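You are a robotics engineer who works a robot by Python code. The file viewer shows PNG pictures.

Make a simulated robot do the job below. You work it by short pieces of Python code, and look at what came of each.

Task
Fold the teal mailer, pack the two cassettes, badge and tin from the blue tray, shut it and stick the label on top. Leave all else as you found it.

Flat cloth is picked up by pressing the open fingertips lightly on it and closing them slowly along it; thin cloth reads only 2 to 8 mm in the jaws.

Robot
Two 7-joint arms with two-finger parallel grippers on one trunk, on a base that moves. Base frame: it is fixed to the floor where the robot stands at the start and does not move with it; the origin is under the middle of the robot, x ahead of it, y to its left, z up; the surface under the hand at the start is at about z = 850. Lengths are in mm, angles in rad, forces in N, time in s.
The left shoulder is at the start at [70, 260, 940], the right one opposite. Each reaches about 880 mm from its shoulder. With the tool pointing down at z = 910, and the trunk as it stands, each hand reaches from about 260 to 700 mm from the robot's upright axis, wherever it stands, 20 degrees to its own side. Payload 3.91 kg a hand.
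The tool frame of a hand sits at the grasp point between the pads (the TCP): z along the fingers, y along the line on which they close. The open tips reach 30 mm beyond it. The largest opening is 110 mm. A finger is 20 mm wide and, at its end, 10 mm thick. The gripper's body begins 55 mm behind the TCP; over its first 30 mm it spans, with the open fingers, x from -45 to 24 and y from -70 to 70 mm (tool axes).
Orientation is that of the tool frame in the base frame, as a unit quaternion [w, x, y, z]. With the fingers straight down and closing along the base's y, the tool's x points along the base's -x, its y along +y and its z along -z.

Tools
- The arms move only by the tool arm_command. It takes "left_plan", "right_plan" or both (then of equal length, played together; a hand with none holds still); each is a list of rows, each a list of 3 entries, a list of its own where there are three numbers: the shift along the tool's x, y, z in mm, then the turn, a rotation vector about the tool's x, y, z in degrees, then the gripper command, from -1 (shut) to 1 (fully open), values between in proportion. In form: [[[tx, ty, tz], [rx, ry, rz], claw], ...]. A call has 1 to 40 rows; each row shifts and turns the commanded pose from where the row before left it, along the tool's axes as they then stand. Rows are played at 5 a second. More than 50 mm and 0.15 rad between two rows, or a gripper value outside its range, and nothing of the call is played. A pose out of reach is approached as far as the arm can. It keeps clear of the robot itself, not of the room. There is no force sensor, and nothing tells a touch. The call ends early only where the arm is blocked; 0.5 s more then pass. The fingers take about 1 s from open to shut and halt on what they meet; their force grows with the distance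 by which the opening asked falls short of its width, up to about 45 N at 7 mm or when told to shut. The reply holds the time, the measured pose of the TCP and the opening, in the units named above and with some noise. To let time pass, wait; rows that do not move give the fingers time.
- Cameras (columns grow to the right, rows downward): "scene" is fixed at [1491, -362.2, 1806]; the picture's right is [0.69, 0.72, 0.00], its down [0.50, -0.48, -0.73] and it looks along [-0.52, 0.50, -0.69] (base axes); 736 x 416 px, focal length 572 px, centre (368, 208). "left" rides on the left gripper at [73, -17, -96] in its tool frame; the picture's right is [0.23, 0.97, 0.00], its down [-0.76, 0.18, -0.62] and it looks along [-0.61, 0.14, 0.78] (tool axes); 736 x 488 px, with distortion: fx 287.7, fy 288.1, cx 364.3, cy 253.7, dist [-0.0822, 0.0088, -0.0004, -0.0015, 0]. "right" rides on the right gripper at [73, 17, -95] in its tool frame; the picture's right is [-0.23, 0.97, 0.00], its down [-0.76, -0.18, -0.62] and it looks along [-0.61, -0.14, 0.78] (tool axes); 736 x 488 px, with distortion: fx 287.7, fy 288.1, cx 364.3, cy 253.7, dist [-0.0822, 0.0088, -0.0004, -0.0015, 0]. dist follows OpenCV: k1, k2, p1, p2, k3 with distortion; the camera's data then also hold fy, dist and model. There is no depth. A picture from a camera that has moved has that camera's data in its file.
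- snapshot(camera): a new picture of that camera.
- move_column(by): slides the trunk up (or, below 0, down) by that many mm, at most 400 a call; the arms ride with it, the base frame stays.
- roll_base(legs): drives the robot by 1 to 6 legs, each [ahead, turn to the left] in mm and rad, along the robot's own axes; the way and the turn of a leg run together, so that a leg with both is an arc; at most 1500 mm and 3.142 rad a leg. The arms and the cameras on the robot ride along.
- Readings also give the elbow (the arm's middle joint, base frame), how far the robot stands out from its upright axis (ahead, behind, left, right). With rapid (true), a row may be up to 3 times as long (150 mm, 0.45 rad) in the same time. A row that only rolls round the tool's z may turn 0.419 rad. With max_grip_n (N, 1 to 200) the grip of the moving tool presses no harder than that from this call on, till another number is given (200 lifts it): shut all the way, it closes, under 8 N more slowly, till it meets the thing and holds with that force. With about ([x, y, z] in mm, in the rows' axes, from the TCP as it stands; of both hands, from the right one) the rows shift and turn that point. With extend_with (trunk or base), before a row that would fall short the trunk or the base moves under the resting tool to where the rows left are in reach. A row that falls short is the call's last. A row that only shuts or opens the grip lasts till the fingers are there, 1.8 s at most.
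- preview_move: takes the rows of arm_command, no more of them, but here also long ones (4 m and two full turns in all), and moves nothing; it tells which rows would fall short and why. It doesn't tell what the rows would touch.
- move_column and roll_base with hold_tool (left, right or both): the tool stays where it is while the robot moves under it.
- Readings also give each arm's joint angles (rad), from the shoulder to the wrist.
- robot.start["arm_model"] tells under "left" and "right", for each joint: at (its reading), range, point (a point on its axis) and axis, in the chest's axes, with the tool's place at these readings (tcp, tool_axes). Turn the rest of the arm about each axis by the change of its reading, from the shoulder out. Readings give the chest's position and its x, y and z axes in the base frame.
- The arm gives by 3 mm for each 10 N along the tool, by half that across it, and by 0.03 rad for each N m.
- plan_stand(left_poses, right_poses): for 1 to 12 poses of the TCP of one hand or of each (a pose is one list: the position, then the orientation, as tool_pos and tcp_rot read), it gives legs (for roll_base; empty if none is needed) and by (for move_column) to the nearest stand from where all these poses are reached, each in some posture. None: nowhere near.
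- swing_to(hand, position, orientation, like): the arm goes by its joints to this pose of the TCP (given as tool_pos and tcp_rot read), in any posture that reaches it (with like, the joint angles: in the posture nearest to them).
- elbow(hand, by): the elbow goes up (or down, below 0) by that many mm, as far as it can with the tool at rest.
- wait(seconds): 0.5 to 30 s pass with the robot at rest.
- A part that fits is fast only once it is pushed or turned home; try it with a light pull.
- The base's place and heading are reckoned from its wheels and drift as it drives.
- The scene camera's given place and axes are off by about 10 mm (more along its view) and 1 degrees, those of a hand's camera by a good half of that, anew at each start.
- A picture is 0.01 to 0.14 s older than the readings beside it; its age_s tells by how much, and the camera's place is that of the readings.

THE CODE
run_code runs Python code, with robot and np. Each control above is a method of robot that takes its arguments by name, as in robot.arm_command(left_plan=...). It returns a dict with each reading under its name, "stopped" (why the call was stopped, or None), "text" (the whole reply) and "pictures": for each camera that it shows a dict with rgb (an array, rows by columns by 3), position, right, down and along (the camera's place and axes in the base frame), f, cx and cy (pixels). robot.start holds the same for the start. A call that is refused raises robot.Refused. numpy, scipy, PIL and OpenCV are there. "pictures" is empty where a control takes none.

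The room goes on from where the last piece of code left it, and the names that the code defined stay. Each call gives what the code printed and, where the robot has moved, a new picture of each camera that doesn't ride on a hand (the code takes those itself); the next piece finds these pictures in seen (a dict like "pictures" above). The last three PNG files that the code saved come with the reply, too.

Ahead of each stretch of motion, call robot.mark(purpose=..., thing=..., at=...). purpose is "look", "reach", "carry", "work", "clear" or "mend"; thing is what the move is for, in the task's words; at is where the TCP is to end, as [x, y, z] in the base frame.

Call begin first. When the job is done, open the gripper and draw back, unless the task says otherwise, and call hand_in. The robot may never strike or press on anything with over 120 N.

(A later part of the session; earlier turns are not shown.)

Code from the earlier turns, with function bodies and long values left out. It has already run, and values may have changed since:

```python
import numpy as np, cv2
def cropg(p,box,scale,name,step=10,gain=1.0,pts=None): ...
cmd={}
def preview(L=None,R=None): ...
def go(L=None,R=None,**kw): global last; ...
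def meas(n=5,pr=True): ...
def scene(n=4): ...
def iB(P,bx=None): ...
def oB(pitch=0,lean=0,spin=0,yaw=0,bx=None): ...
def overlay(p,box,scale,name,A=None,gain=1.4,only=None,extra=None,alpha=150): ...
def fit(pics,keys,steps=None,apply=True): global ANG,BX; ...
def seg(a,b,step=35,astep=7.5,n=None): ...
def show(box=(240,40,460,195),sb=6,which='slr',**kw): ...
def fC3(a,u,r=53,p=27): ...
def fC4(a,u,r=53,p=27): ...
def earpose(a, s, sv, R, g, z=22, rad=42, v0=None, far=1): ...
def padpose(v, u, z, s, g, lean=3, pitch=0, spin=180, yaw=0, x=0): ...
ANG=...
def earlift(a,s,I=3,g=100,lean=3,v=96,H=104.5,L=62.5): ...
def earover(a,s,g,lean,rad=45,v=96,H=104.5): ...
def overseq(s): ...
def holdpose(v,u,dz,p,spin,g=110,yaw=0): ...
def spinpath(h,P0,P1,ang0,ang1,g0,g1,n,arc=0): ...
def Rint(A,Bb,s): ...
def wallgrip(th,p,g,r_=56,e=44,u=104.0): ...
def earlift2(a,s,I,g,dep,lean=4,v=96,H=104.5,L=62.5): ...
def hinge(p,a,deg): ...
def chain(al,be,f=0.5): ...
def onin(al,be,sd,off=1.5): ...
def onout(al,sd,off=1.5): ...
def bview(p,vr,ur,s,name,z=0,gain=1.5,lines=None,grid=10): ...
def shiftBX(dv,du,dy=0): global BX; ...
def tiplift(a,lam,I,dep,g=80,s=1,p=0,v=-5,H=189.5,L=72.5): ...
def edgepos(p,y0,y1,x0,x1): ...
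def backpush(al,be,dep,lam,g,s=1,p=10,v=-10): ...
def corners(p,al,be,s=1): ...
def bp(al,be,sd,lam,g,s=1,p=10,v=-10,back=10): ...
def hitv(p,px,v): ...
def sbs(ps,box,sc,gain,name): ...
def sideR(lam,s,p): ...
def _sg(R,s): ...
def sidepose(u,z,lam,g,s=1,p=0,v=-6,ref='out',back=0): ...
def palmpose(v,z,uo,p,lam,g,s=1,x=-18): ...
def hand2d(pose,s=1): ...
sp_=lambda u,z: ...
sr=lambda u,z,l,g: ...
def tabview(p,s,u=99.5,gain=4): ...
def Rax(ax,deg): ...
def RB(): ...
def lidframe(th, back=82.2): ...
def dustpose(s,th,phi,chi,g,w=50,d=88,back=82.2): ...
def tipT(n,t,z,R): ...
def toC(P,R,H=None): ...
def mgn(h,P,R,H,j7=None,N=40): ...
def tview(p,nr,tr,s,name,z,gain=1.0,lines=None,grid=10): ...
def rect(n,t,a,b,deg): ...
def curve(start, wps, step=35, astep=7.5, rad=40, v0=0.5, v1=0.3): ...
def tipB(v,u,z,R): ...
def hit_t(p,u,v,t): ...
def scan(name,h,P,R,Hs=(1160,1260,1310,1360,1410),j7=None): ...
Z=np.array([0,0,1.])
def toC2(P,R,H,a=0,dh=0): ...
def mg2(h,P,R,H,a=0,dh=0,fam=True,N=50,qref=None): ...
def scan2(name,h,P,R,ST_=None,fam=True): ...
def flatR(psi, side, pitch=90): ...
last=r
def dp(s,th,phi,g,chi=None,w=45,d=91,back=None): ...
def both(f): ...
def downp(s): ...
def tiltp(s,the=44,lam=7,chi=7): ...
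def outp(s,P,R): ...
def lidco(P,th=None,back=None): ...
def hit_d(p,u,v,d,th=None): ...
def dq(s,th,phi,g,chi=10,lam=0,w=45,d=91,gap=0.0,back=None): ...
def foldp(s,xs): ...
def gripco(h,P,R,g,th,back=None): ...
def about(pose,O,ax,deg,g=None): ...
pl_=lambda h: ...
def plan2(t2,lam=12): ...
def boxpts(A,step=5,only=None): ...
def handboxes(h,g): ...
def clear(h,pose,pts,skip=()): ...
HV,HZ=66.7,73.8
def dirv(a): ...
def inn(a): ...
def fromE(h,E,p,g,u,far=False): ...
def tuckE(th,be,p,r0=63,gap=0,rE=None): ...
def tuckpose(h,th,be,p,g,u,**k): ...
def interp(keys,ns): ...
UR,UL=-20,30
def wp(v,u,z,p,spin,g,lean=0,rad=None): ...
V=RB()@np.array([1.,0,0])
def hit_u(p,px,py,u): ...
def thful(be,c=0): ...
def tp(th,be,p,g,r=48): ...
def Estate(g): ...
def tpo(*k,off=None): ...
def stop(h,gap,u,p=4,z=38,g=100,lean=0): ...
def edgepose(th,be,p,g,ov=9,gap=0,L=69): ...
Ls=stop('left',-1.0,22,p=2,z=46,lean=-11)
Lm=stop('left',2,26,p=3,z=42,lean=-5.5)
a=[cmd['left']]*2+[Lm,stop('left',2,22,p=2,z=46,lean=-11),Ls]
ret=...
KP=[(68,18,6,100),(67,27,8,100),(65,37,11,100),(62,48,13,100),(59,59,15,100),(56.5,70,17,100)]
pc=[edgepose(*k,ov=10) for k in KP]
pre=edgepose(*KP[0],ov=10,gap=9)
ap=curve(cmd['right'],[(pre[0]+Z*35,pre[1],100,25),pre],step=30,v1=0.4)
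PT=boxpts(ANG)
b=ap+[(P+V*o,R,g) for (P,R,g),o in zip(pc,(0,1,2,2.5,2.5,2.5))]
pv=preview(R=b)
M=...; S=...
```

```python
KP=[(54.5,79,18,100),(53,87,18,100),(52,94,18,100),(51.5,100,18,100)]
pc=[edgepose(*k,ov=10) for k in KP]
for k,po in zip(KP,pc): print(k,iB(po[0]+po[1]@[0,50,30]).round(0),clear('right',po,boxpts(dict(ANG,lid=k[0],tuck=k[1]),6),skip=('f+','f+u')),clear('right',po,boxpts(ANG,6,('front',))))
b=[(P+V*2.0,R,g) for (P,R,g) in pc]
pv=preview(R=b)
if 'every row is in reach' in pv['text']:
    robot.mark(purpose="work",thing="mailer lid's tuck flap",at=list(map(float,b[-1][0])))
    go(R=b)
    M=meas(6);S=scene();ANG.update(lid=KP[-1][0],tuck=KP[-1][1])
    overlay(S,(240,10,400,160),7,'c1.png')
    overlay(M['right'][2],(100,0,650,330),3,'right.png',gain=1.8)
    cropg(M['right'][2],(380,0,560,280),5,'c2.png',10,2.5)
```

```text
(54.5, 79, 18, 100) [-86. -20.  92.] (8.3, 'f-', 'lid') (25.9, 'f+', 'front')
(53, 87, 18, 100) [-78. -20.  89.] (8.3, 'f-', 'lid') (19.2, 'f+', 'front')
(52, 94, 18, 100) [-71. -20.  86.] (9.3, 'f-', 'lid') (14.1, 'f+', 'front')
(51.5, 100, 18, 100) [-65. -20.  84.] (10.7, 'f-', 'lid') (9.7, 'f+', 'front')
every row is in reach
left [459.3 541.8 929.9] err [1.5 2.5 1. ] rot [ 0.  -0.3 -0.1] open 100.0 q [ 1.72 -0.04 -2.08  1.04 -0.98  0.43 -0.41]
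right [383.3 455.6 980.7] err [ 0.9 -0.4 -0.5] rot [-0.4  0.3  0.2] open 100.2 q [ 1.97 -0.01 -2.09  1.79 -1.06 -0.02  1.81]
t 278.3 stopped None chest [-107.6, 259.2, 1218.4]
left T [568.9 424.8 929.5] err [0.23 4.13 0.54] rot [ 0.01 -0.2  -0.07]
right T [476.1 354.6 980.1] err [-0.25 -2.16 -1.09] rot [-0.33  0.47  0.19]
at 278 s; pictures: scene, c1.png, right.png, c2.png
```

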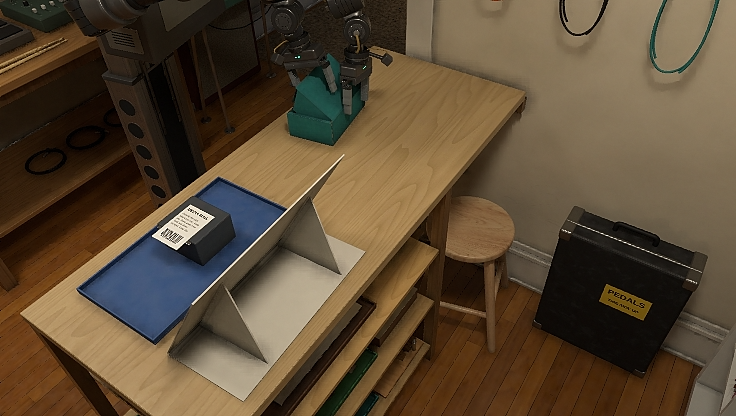

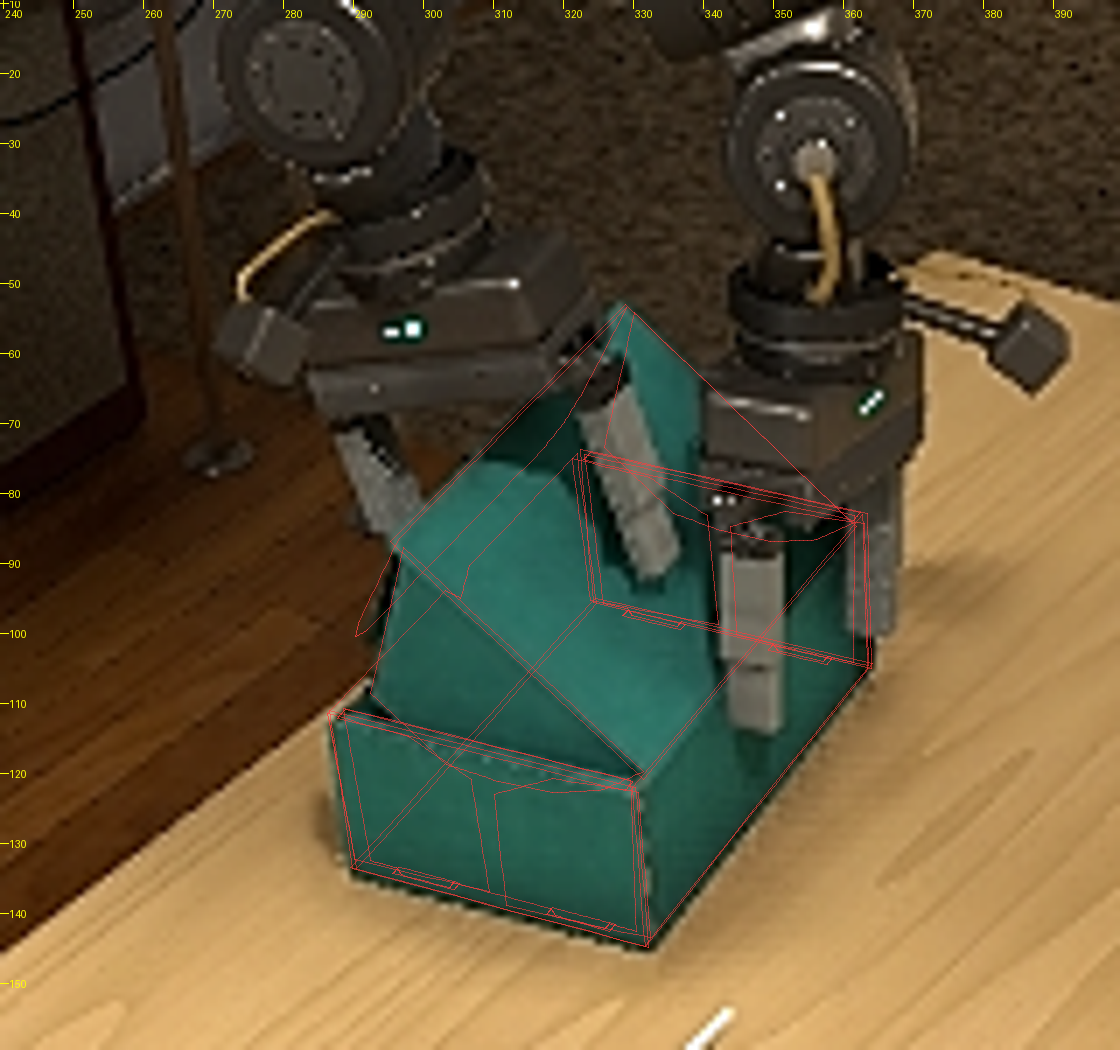

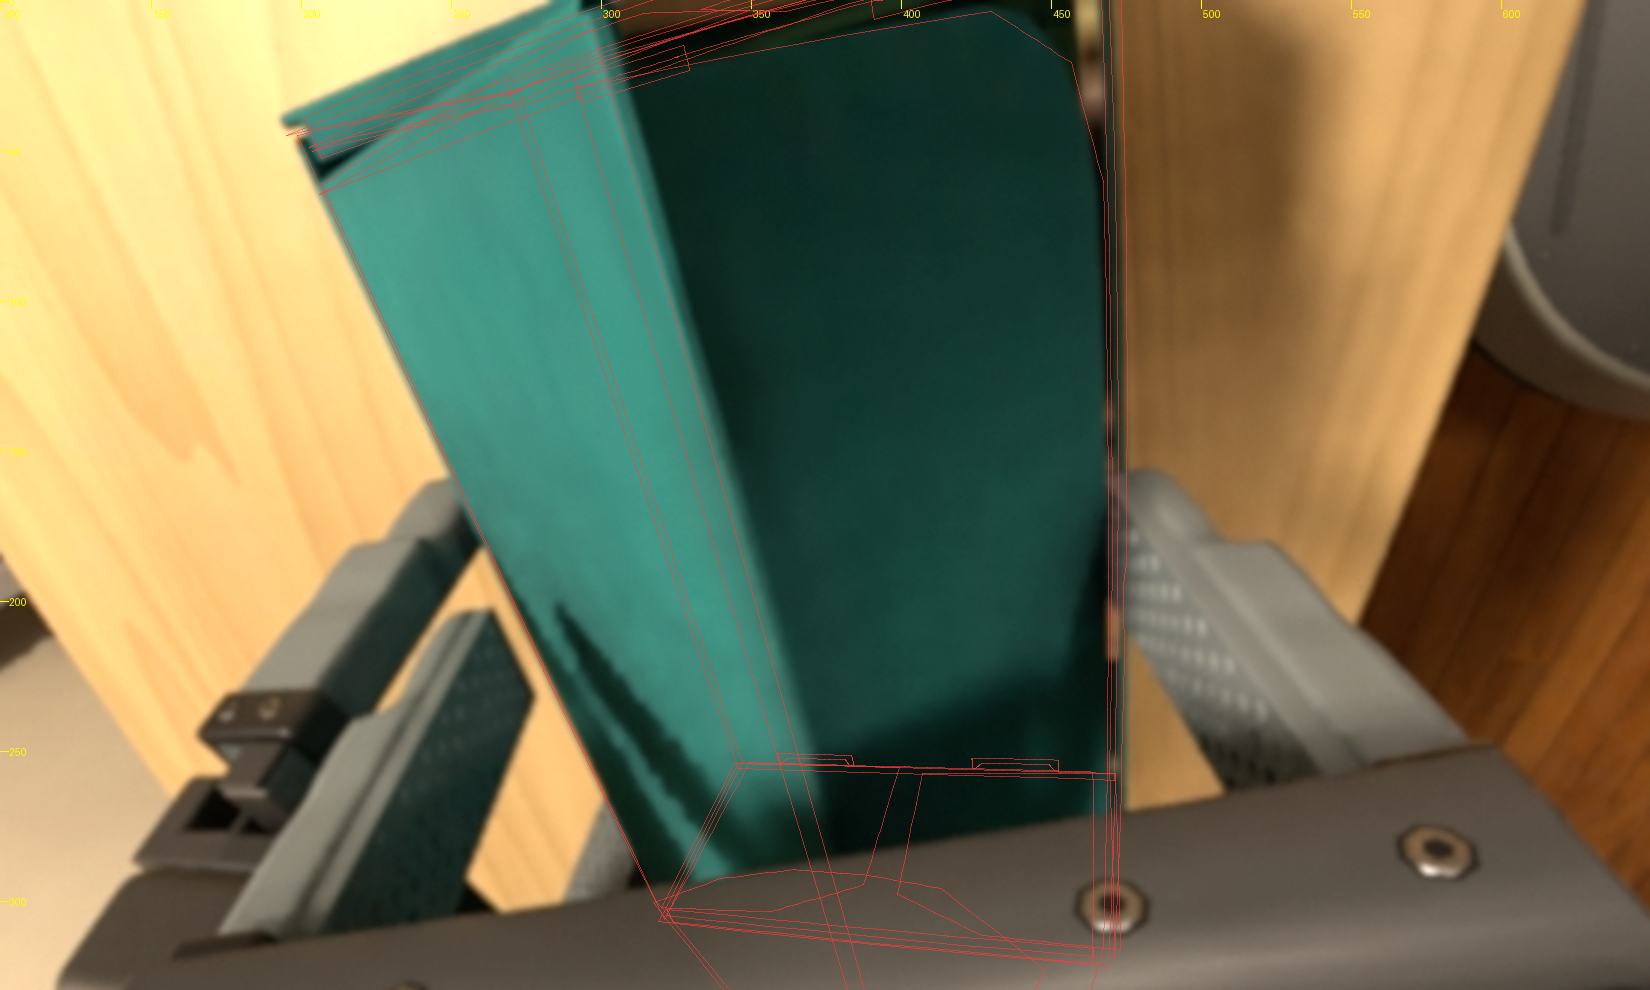

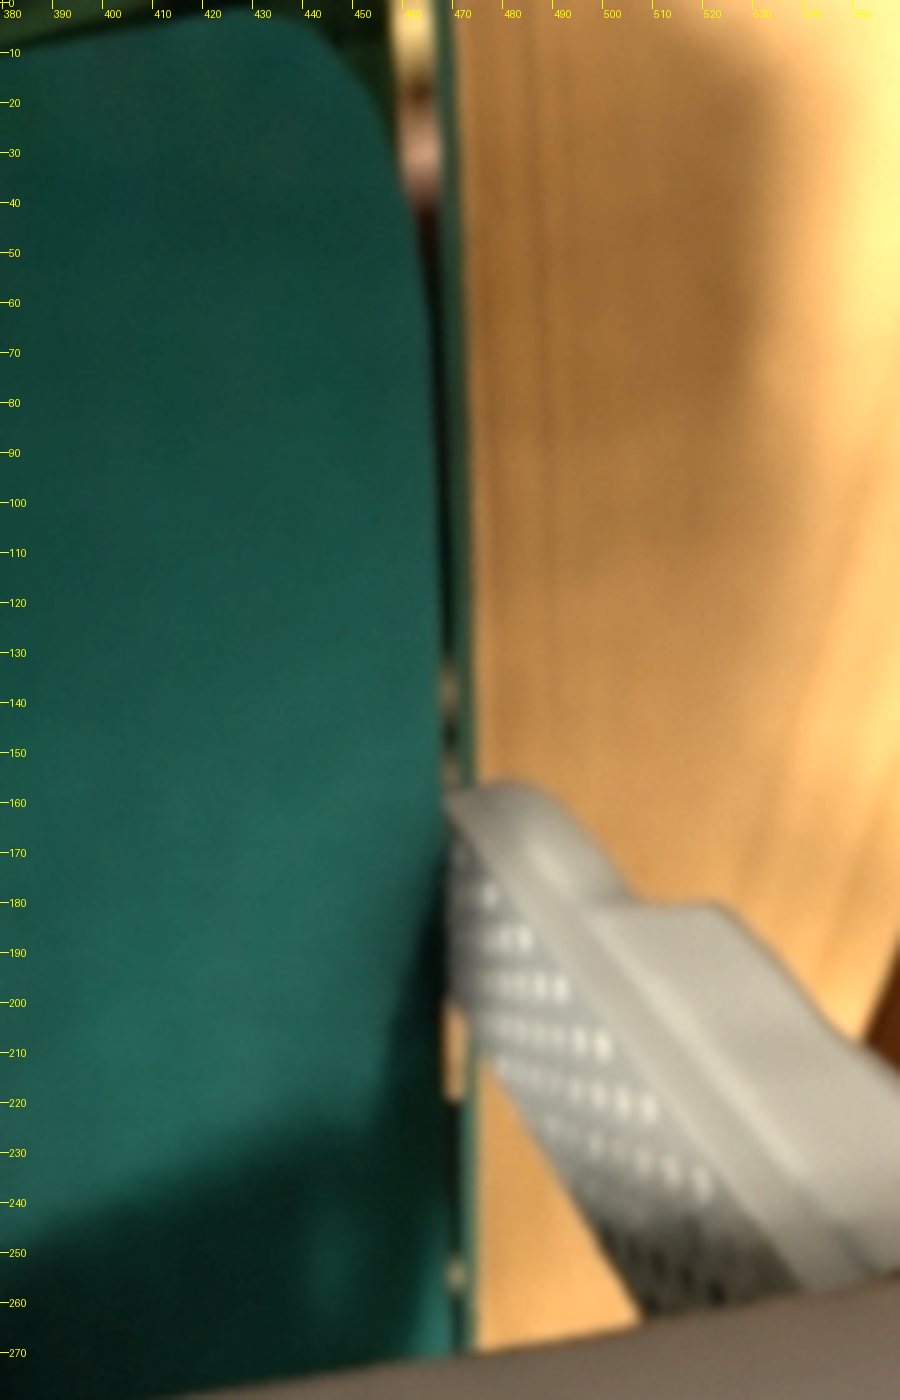

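```python
KR=[(53,92,17,100),(53,80,16,100),(53,68,13,100),(53,57,10,100),(53,49,8,100)]
b=[edgepose(*k,ov=4,gap=g_) for k,g_ in zip(KR,(-1,0,1,2,4))]
for k,po in zip(KR,b): print(k,iB(po[0]+po[1]@[0,50,30]).round(0),clear('right',po,boxpts(dict(ANG,lid=k[0],tuck=k[1]),6),skip=('f+','f+u')))
pv=preview(R=b)
if 'every row is in reach' in pv['text']:
    robot.mark(purpose="reach",thing="mailer lid's tuck flap",at=list(map(float,b[-1][0])))
    go(R=b)
    M=meas(6);S=scene();ANG.update(lid=53,tuck=58)
    fit([S,M['right'][2]],['lid','tuck'])
    overlay(S,(240,10,400,160),7,'c1.png')
    overlay(M['right'][2],(100,0,650,330),3,'right.png',gain=1.8)
```

```text
(53, 92, 17, 100) [-75. -20.  91.] (11.4, 'f-', 'lid')
(53, 80, 16, 100) [-86. -20. 100.] (10.5, 'f-', 'lid')
(53, 68, 13, 100) [-96. -20. 112.] (10.6, 'f-', 'lid')
(53, 57, 10, 100) [-103.  -20.  124.] (12.4, 'f-', 'lid')
(53, 49, 8, 100) [-107.  -20.  133.] (14.5, 'f-', 'lid')
every row is in reach
left [457.8 540.4 930.5] err [0.  1.1 1.6] rot [ 0.  -0.3 -0.1] open 100.0 q [ 1.71 -0.04 -2.08  1.05 -0.98  0.43 -0.41]
right [ 350.   440.  1022.8] err [ 2.  -1.7  0.1] rot [ 0.  -0.4  0.2] open 100.0 q [ 2.04  0.04 -1.99  1.83 -1.11  0.22  1.81]
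t 279.8 stopped None chest [-107.6, 259.1, 1218.4]
left T [570.3 423.  929.3] err [1.56 2.32 0.39] rot [-0.07 -0.21  0.08]
right T [ 440.6  348.9 1023.9] err [ 1.06 -1.78  1.22] rot [-0.12 -0.25  0.08]
{'lid': np.float64(51.9), 'tuck': np.float64(47.2)}
at 280 s; pictures: scene, c1.png, right.png
```

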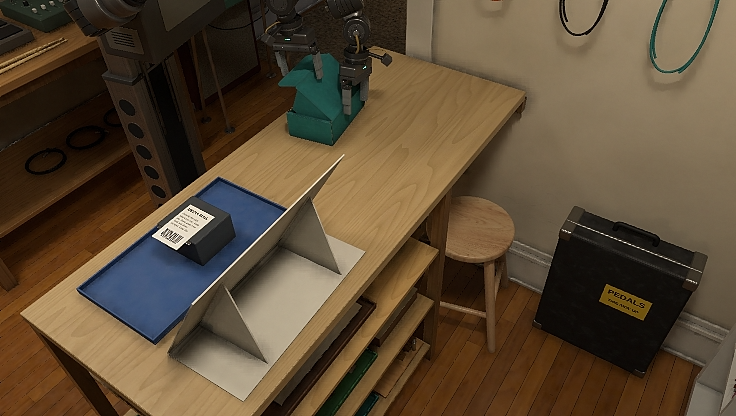

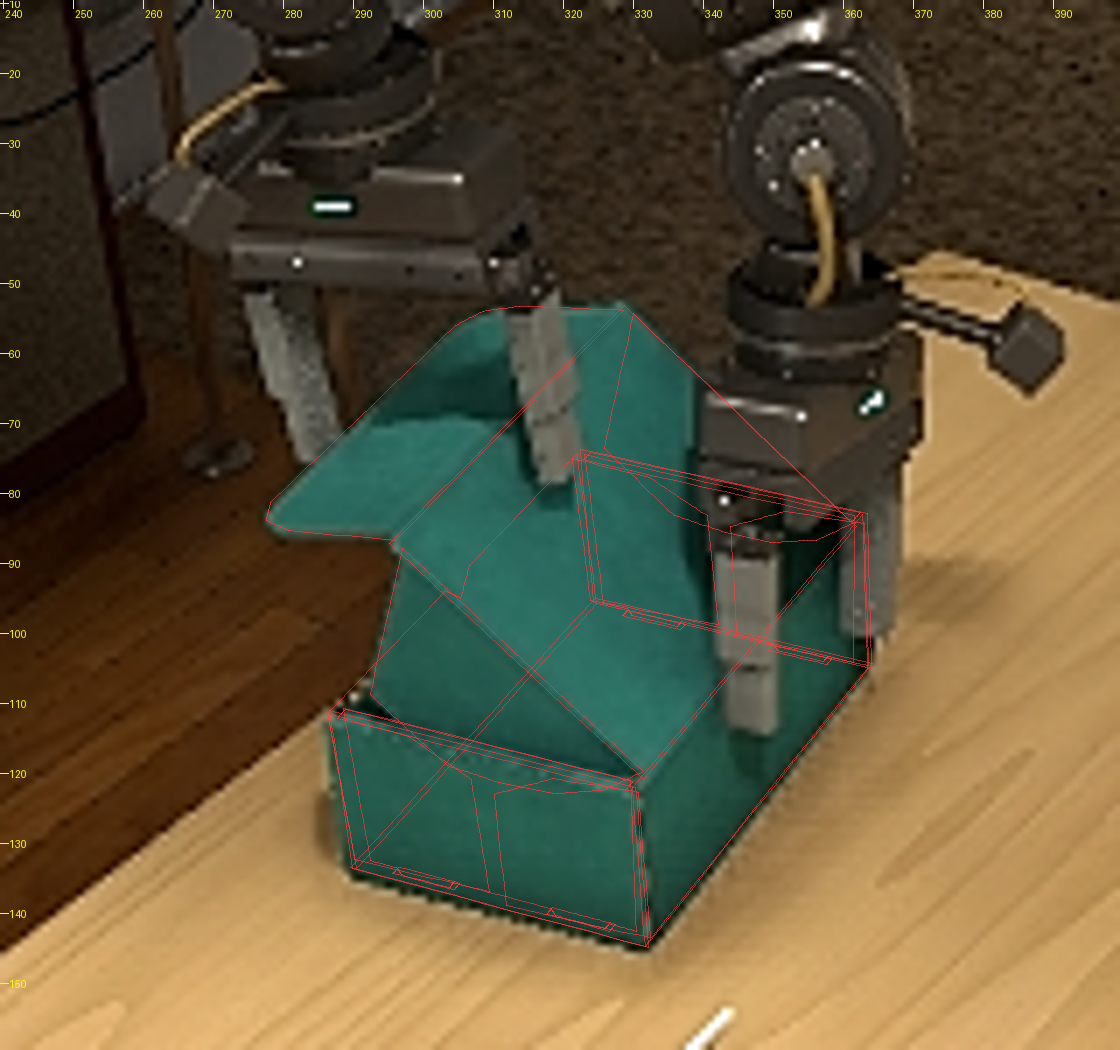

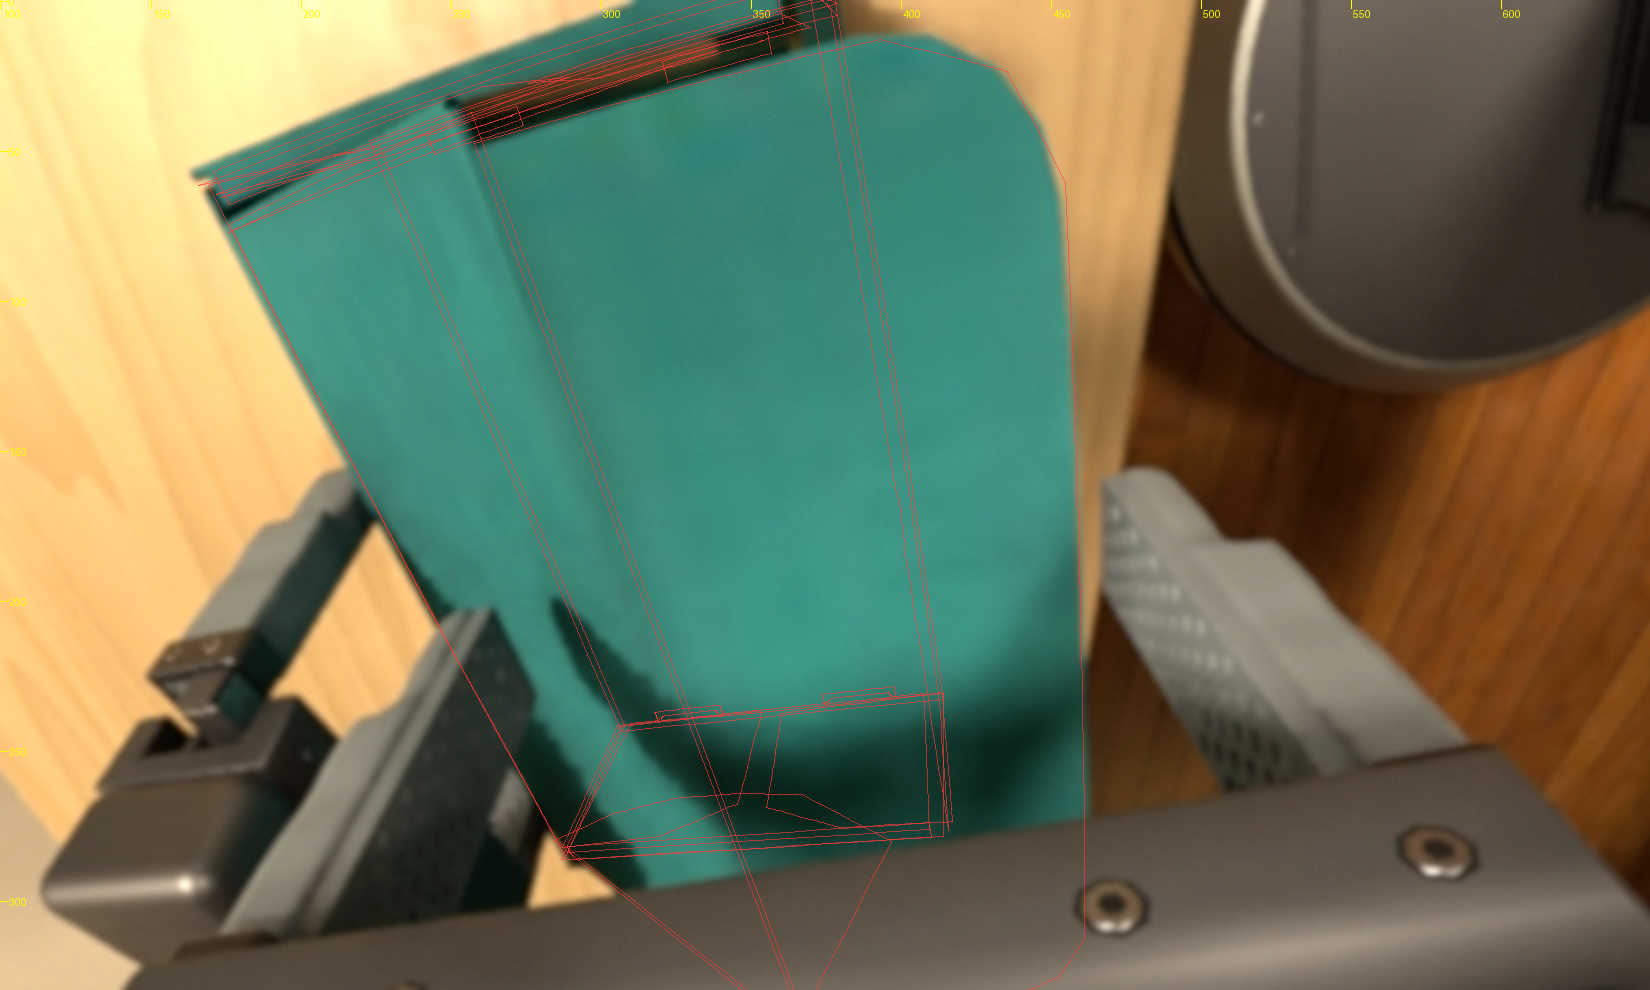

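```python
import inspect
S=scene();M=meas();show();Estate(100)
```

```text
left T [570.3 423.  929.3] err [1.56 2.32 0.39] rot [-0.07 -0.21  0.08]
right T [ 440.6  348.9 1023.9] err [ 1.06 -1.78  1.22] rot [-0.12 -0.25  0.08]
E [-106.4  -22.1  133.6] err [ 0.9 -2.1  1. ] r 74.4 beta by finger 55.4
at 280 s; pictures: c1.png, left.png, right.png
```

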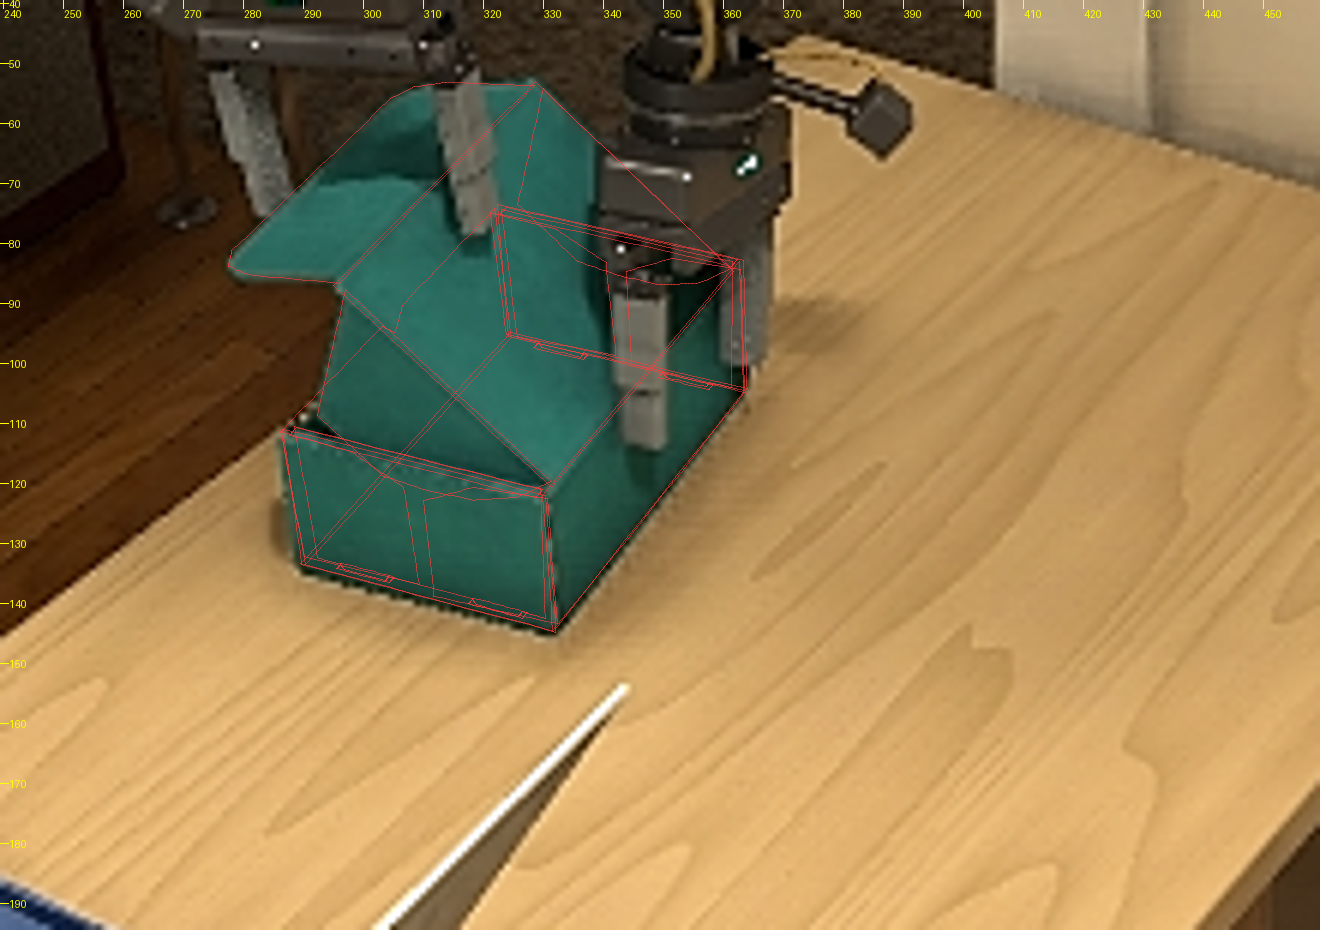

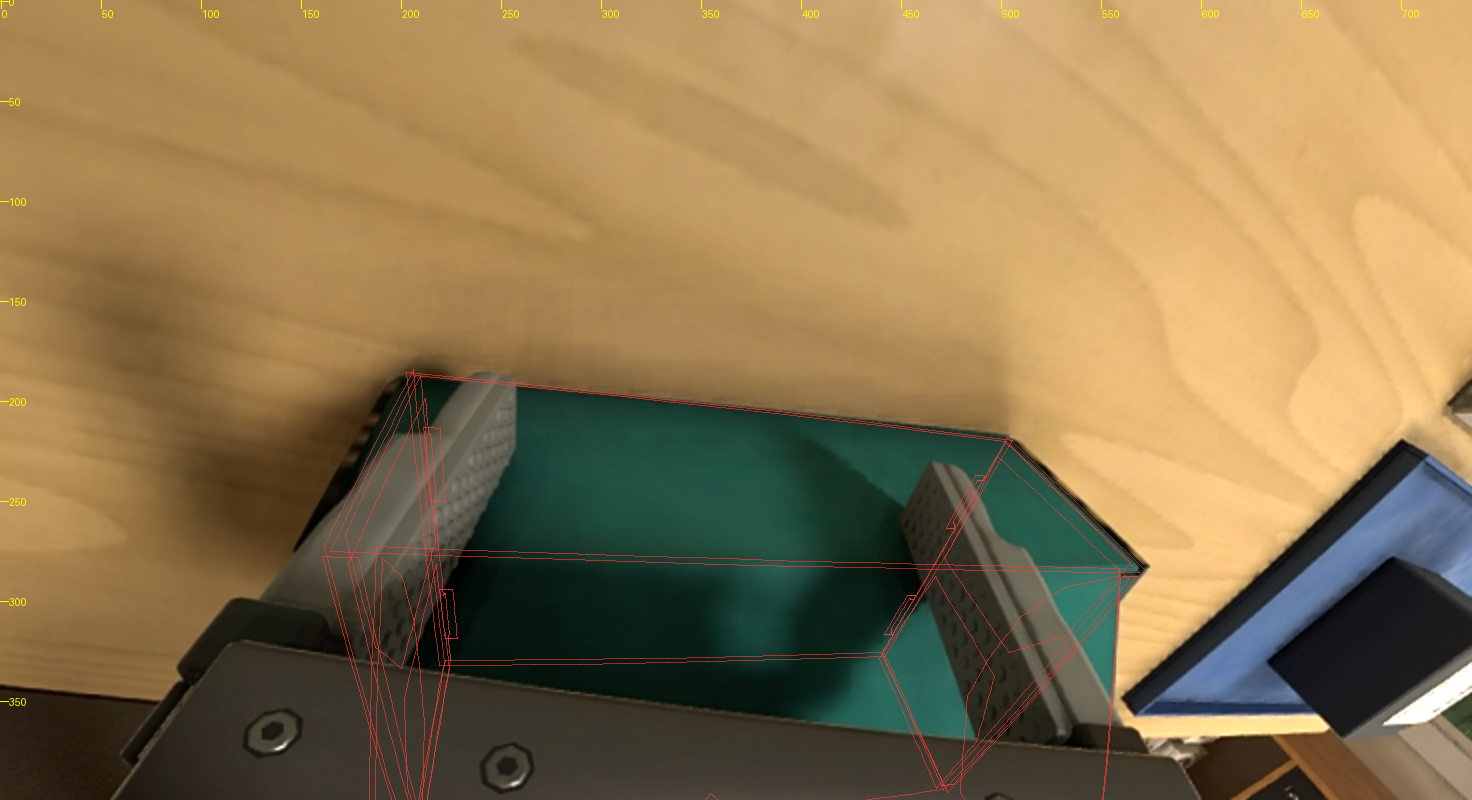

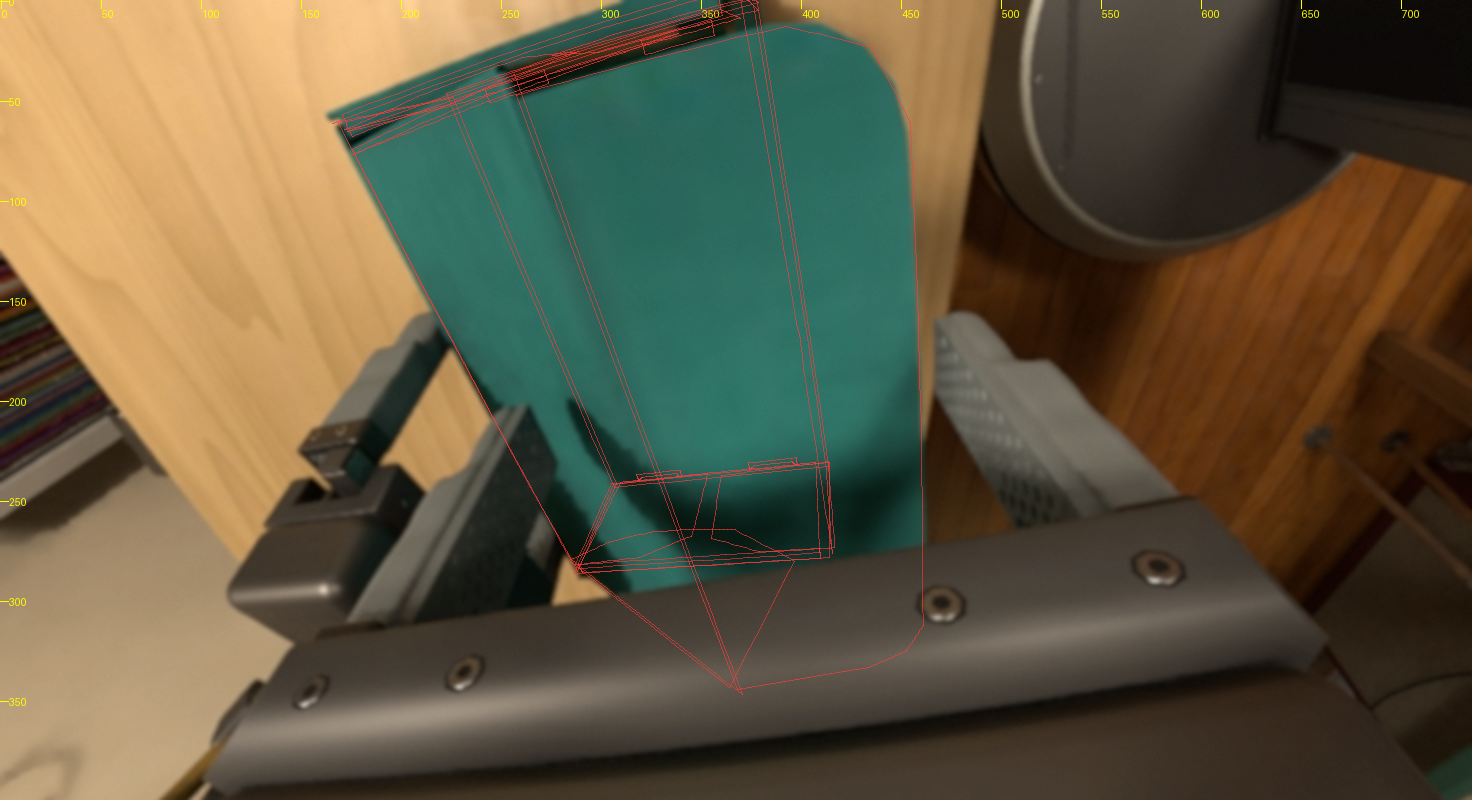

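```python
PP,GG=19,72
def Eof(pose,far=False): return iB(pose[0]+pose[1]@[0,(-1 if far else 1)*pose[2]/2,30])
arc=[tp(52,be,PP,GG,r) for be,r in interp([(47,55),(88,53)],[7])]
w=[fromE('right',np.array([-108,153.]),10,100,UR)+(10,),fromE('right',np.array([-93,155.]),PP,GG,UR)+(8,),tp(52,47,PP,GG,55)]
pl=curve(cmd['right'],w,step=12,astep=4,v0=0.7,v1=0.6)+arc
pts0=boxpts(ANG,only=['lid','tuck'])
n0=len(pl)-len(arc)
for i,p in enumerate(pl):
    A=dict(ANG); 
    if i>=n0: A['tuck']=47+41*(i-n0+1)/7
    print(i,Eof(p).round(1),Eof(p,True).round(1),round(p[2]),clear('right',p,boxpts(A,only=['lid','tuck','front']),skip=()),clear('right',p,boxpts(A,only=['lid','tuck','front']),skip=('f+',)))
rest=[tp(th,be,PP,GG,r) for th,be,r in interp([(52,88,53),(53,106,52),(60,105,52),(65,101,51)],[3,3,2])]
for p in rest: print(Eof(p).round(1),Eof(p,True).round(1))
preview(None,pl+rest)
```

```text
0 [-107.6  -20.   141.4] [ -8.8 -20.  156.8] 100 (5.0, 'f+', 'tuck') (20.1, 'f-', 'lid')
1 [-106.   -20.   150.7] [-11.3 -20.  168.9] 96 (10.1, 'f+', 'tuck') (28.1, 'f-', 'lid')
2 [-100.4  -20.   153.4] [-17.3 -20.  174.9] 86 (11.2, 'f+', 'tuck') (28.7, 'f-', 'tuck')
3 [-93.9 -20.  153.3] [-22.9 -20.  176.5] 75 (9.0, 'f+', 'tuck') (27.2, 'f-', 'tuck')
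4 [-89.6 -20.  146.8] [-21.5 -20.  170.2] 72 (2.0, 'f+', 'tuck') (22.4, 'f-', 'tuck')
5 [-88.3 -20.  140.8] [-20.2 -20.  164.2] 72 (2.2, 'f+', 'tuck') (18.7, 'f-', 'tuck')
6 [-86.3 -20.  135.2] [-18.2 -20.  158.6] 72 (2.6, 'f+', 'tuck') (15.8, 'f-', 'lid')
7 [-84.  -20.  130.2] [-15.9 -20.  153.6] 72 (2.6, 'f+', 'tuck') (13.3, 'f-', 'lid')
8 [-81.1 -20.  125.4] [-13.  -20.  148.9] 72 (2.6, 'f+', 'tuck') (11.3, 'f-', 'lid')
9 [-77.8 -20.  121. ] [ -9.7 -20.  144.5] 72 (2.6, 'f+', 'tuck') (10.0, 'f-', 'lid')
10 [-74.1 -20.  117. ] [ -6.  -20.  140.5] 72 (2.6, 'f+', 'tuck') (9.2, 'f-', 'lid')
11 [-70.  -20.  113.5] [ -1.9 -20.  136.9] 72 (2.7, 'f+', 'tuck') (9.0, 'f-', 'lid')
[-65.7 -20.  109.5] [  2.4 -20.  133. ]
[-61.1 -20.  106.1] [  7.  -20.  129.6]
[-56.2 -20.  103.4] [ 11.9 -20.  126.8]
[-57.6 -20.   98.4] [ 10.5 -20.  121.9]
[-58.7 -20.   93.4] [  9.3 -20.  116.9]
[-59.7 -20.   88.4] [  8.3 -20.  111.8]
[-61.9 -20.   83.8] [  6.2 -20.  107.3]
[-63.8 -20.   79.1] [  4.3 -20.  102.6]
every row is in reach
at 280 s; pictures: scene
```

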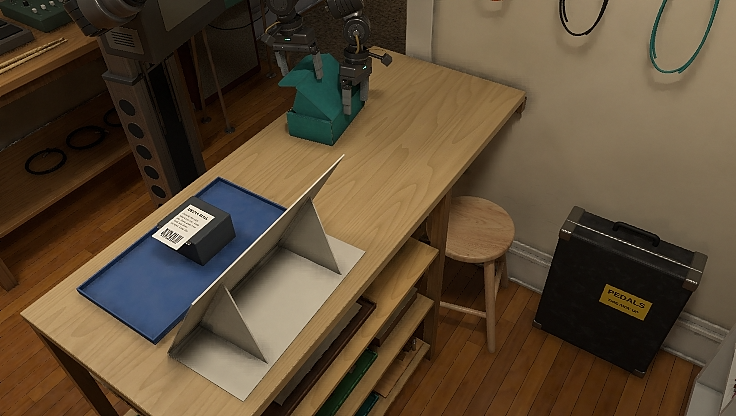

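```python
robot.mark(purpose='work',thing='teal mailer tuck flap',at=[float(x) for x in pl[-1][0]])
r=go(None,pl)
S=scene();M=meas();Estate(72)
ANG['tuck']=86
fit([S,M['right'][2]],['lid','tuck'])
show()
```

```text
left [457.9 540.7 930.7] err [0.1 1.4 1.8] rot [-0.  -0.3 -0. ] open 100.0 q [ 1.71 -0.04 -2.08  1.04 -0.97  0.43 -0.41]
right [ 364.4  446.6 1007.1] err [ 1.4 -1.3  0.1] rot [-0.2  0.   0.2] open 71.8 q [ 2.02 -0.   -2.04  1.89 -1.1  -0.02  1.89]
t 282.7 stopped None chest [-108.7, 259.2, 1220.4]
left T [570.5 423.2 929.5] err [1.79 2.56 0.6 ] rot [-0.04 -0.27  0.17]
right T [ 455.2  350.6 1006.4] err [-0.34 -2.77 -0.68] rot [-0.21  0.23  0.25]
E [-71.  -22.9 112.9] err [-1.  -2.9 -0.6] r 54.4 beta by finger 88.1
{'lid': np.float64(51.5), 'tuck': np.float64(84.0)}
at 283 s; pictures: scene, c1.png, left.png, right.png
```

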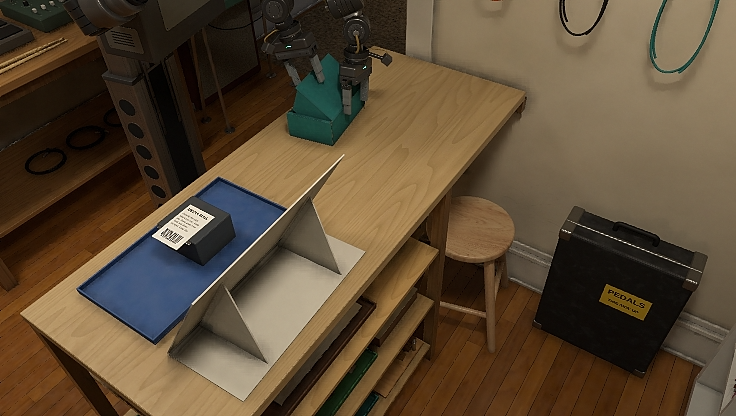

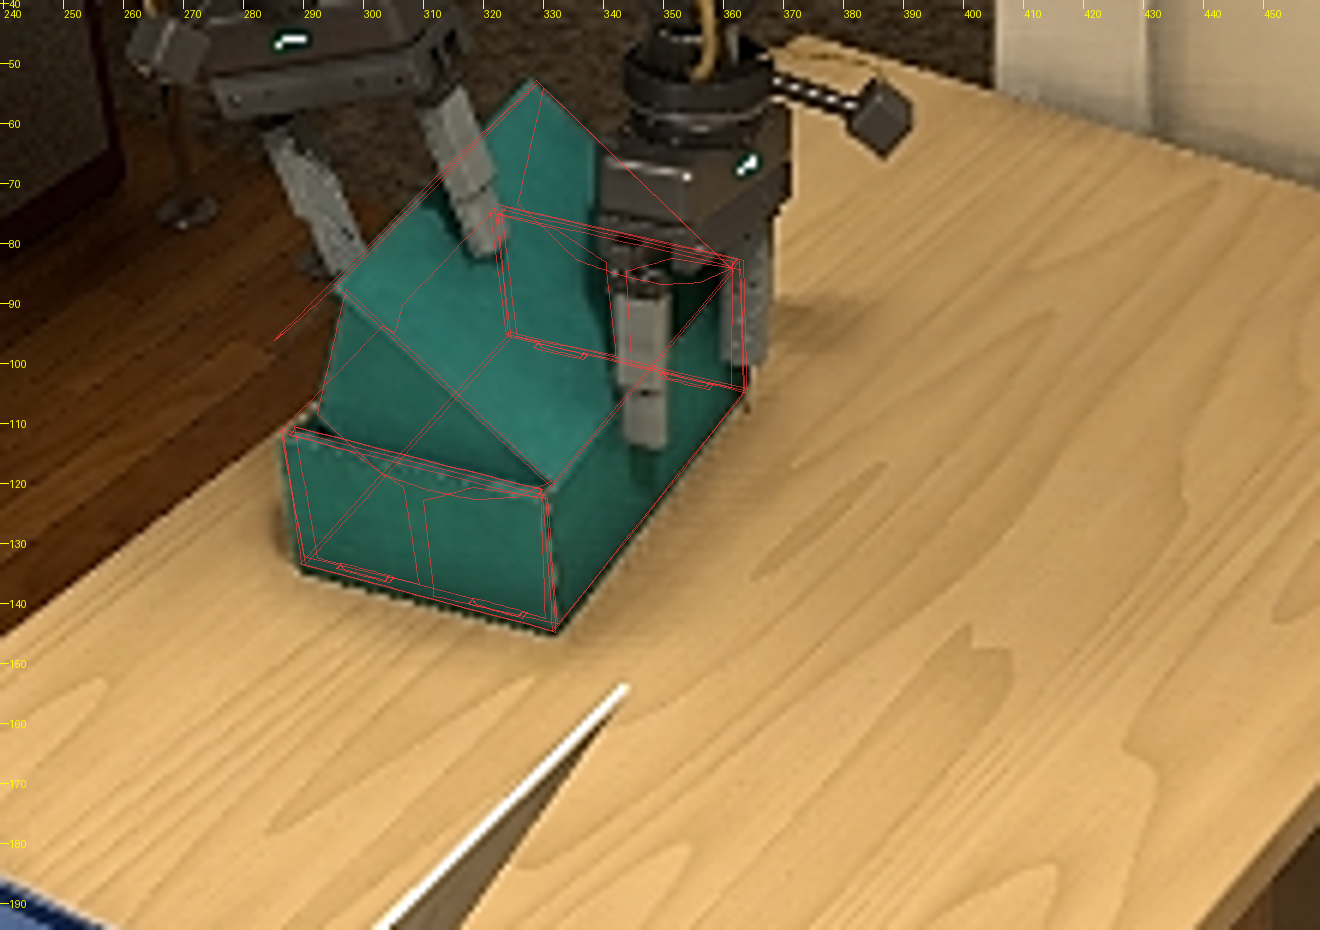

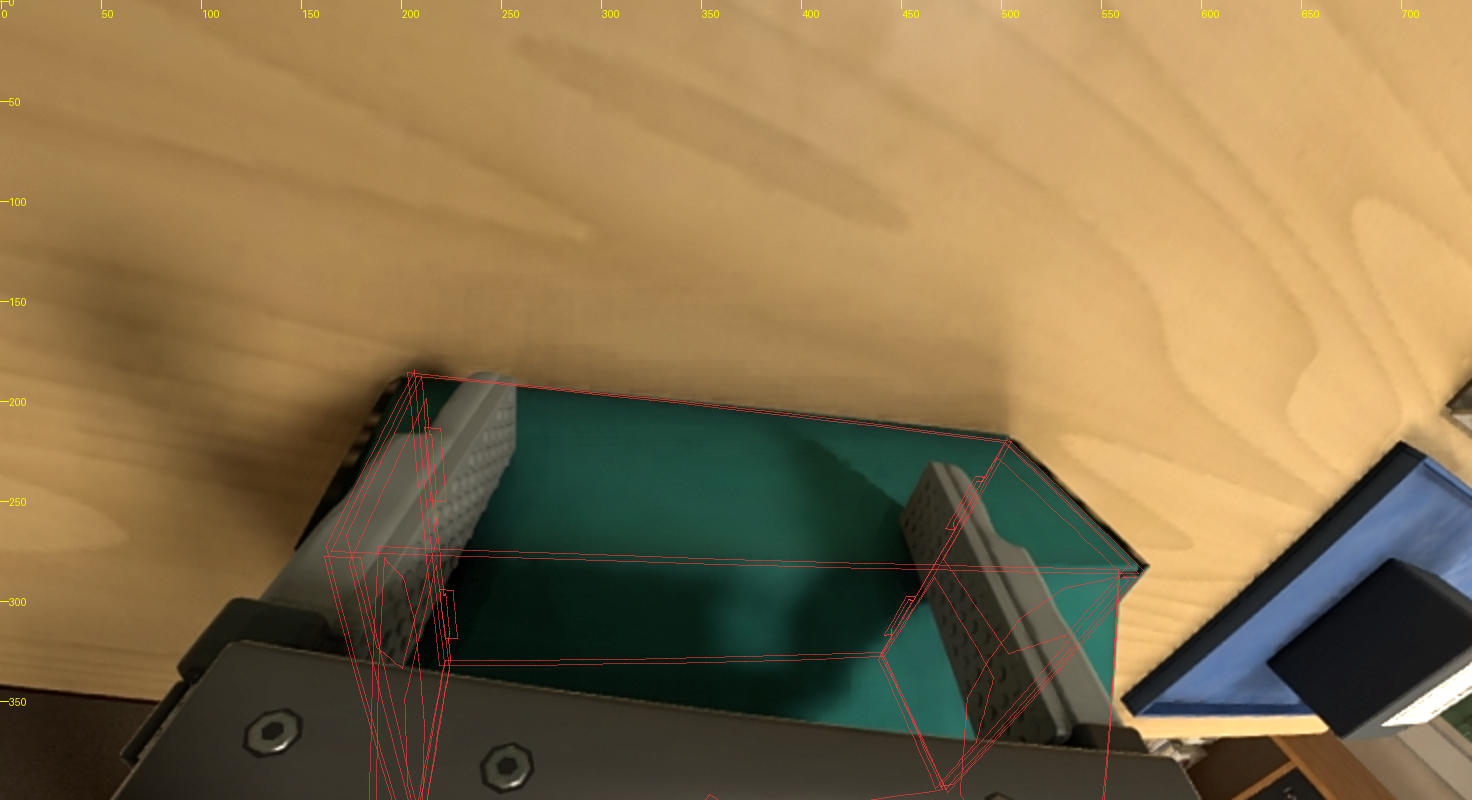

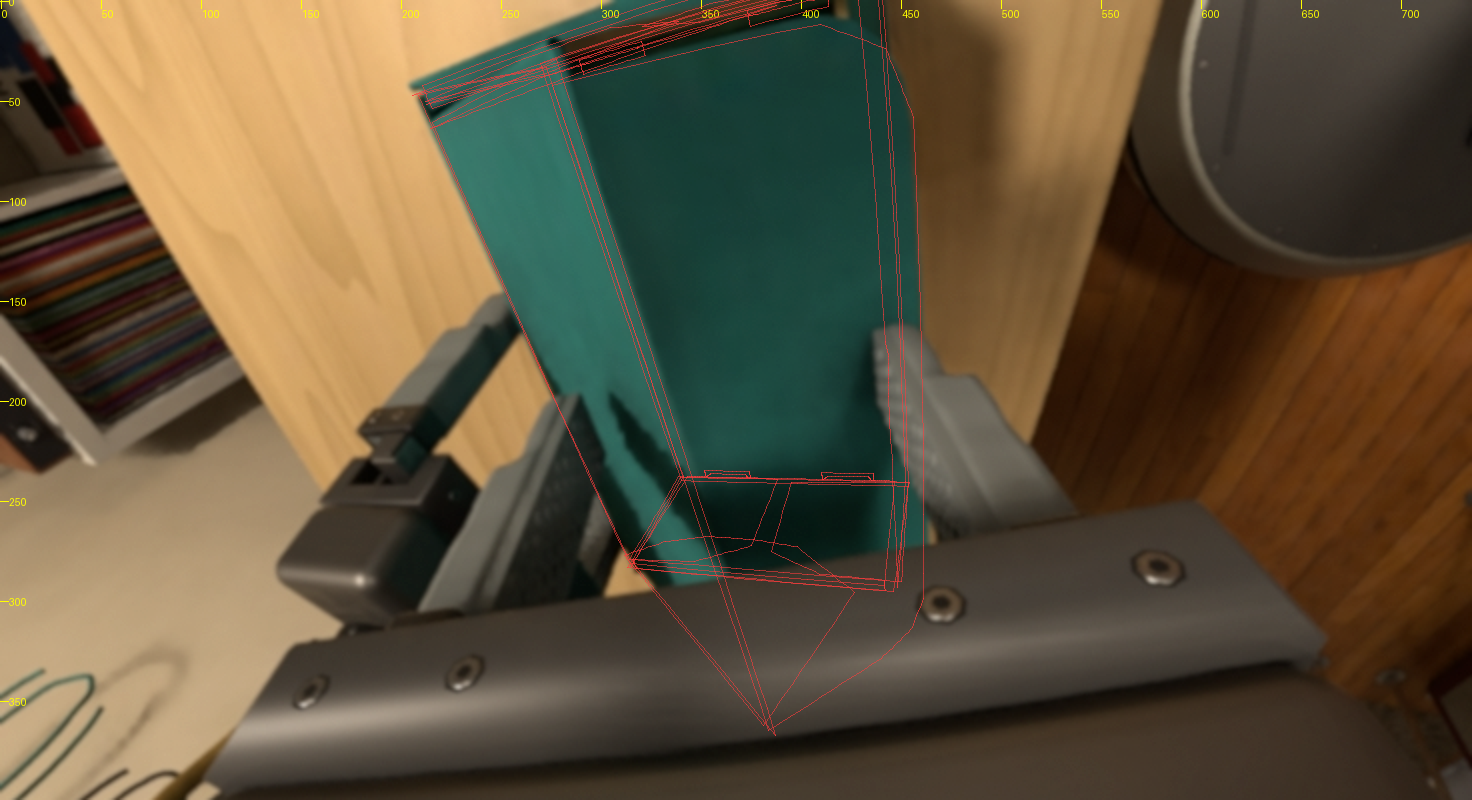

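```python
pl=[tp(th,be,PP,GG,r) for th,be,r in interp([(52,88,53),(52.5,102,52.5),(55,108,52)],[2,2])]
for p in pl: print(Eof(p).round(1),Eof(p,True).round(1))
robot.mark(purpose='work',thing='teal mailer tuck flap',at=[float(x) for x in pl[-1][0]])
r=go(None,pl)
S=scene();M=meas();Estate(72)
ANG['tuck']=105
fit([S,M['right'][2]],['lid'])
show(which='sr');cropg(M['right'][2],(250,0,560,300),4,'c2.png',20,1.8)
```

```text
[-64.9 -20.  109.1] [  3.1 -20.  132.6]
[-59.4 -20.  105.5] [  8.7 -20.  128.9]
[-57.5 -20.  101.9] [ 10.6 -20.  125.3]
[-55.4 -20.   98.4] [ 12.7 -20.  121.9]
left [457.9 540.7 930.7] err [0.1 1.4 1.8] rot [-0.  -0.2  0.1] open 100.0 q [ 1.71 -0.04 -2.08  1.04 -0.97  0.43 -0.41]
right [376.2 451.8 991.5] err [-0.3 -1.7 -0.5] rot [-0.2  0.1  0.4] open 71.8 q [ 1.99 -0.   -2.06  1.84 -1.09 -0.04  1.84]
t 284.0 stopped None chest [-108.7, 259.5, 1220.4]
left T [570.5 423.2 929.5] err [1.8  2.52 0.62] rot [-0.04 -0.26  0.21]
right T [468.6 353.6 992.8] err [-1.37 -2.13  0.76] rot [-0.28  0.22  0.26]
E [-57.3 -22.1  99.3] err [-1.9 -2.1  0.9] r 59.4 beta by finger 107.4
{'lid': np.float64(53.6)}
at 284 s; pictures: scene, c1.png, right.png, c2.png
```

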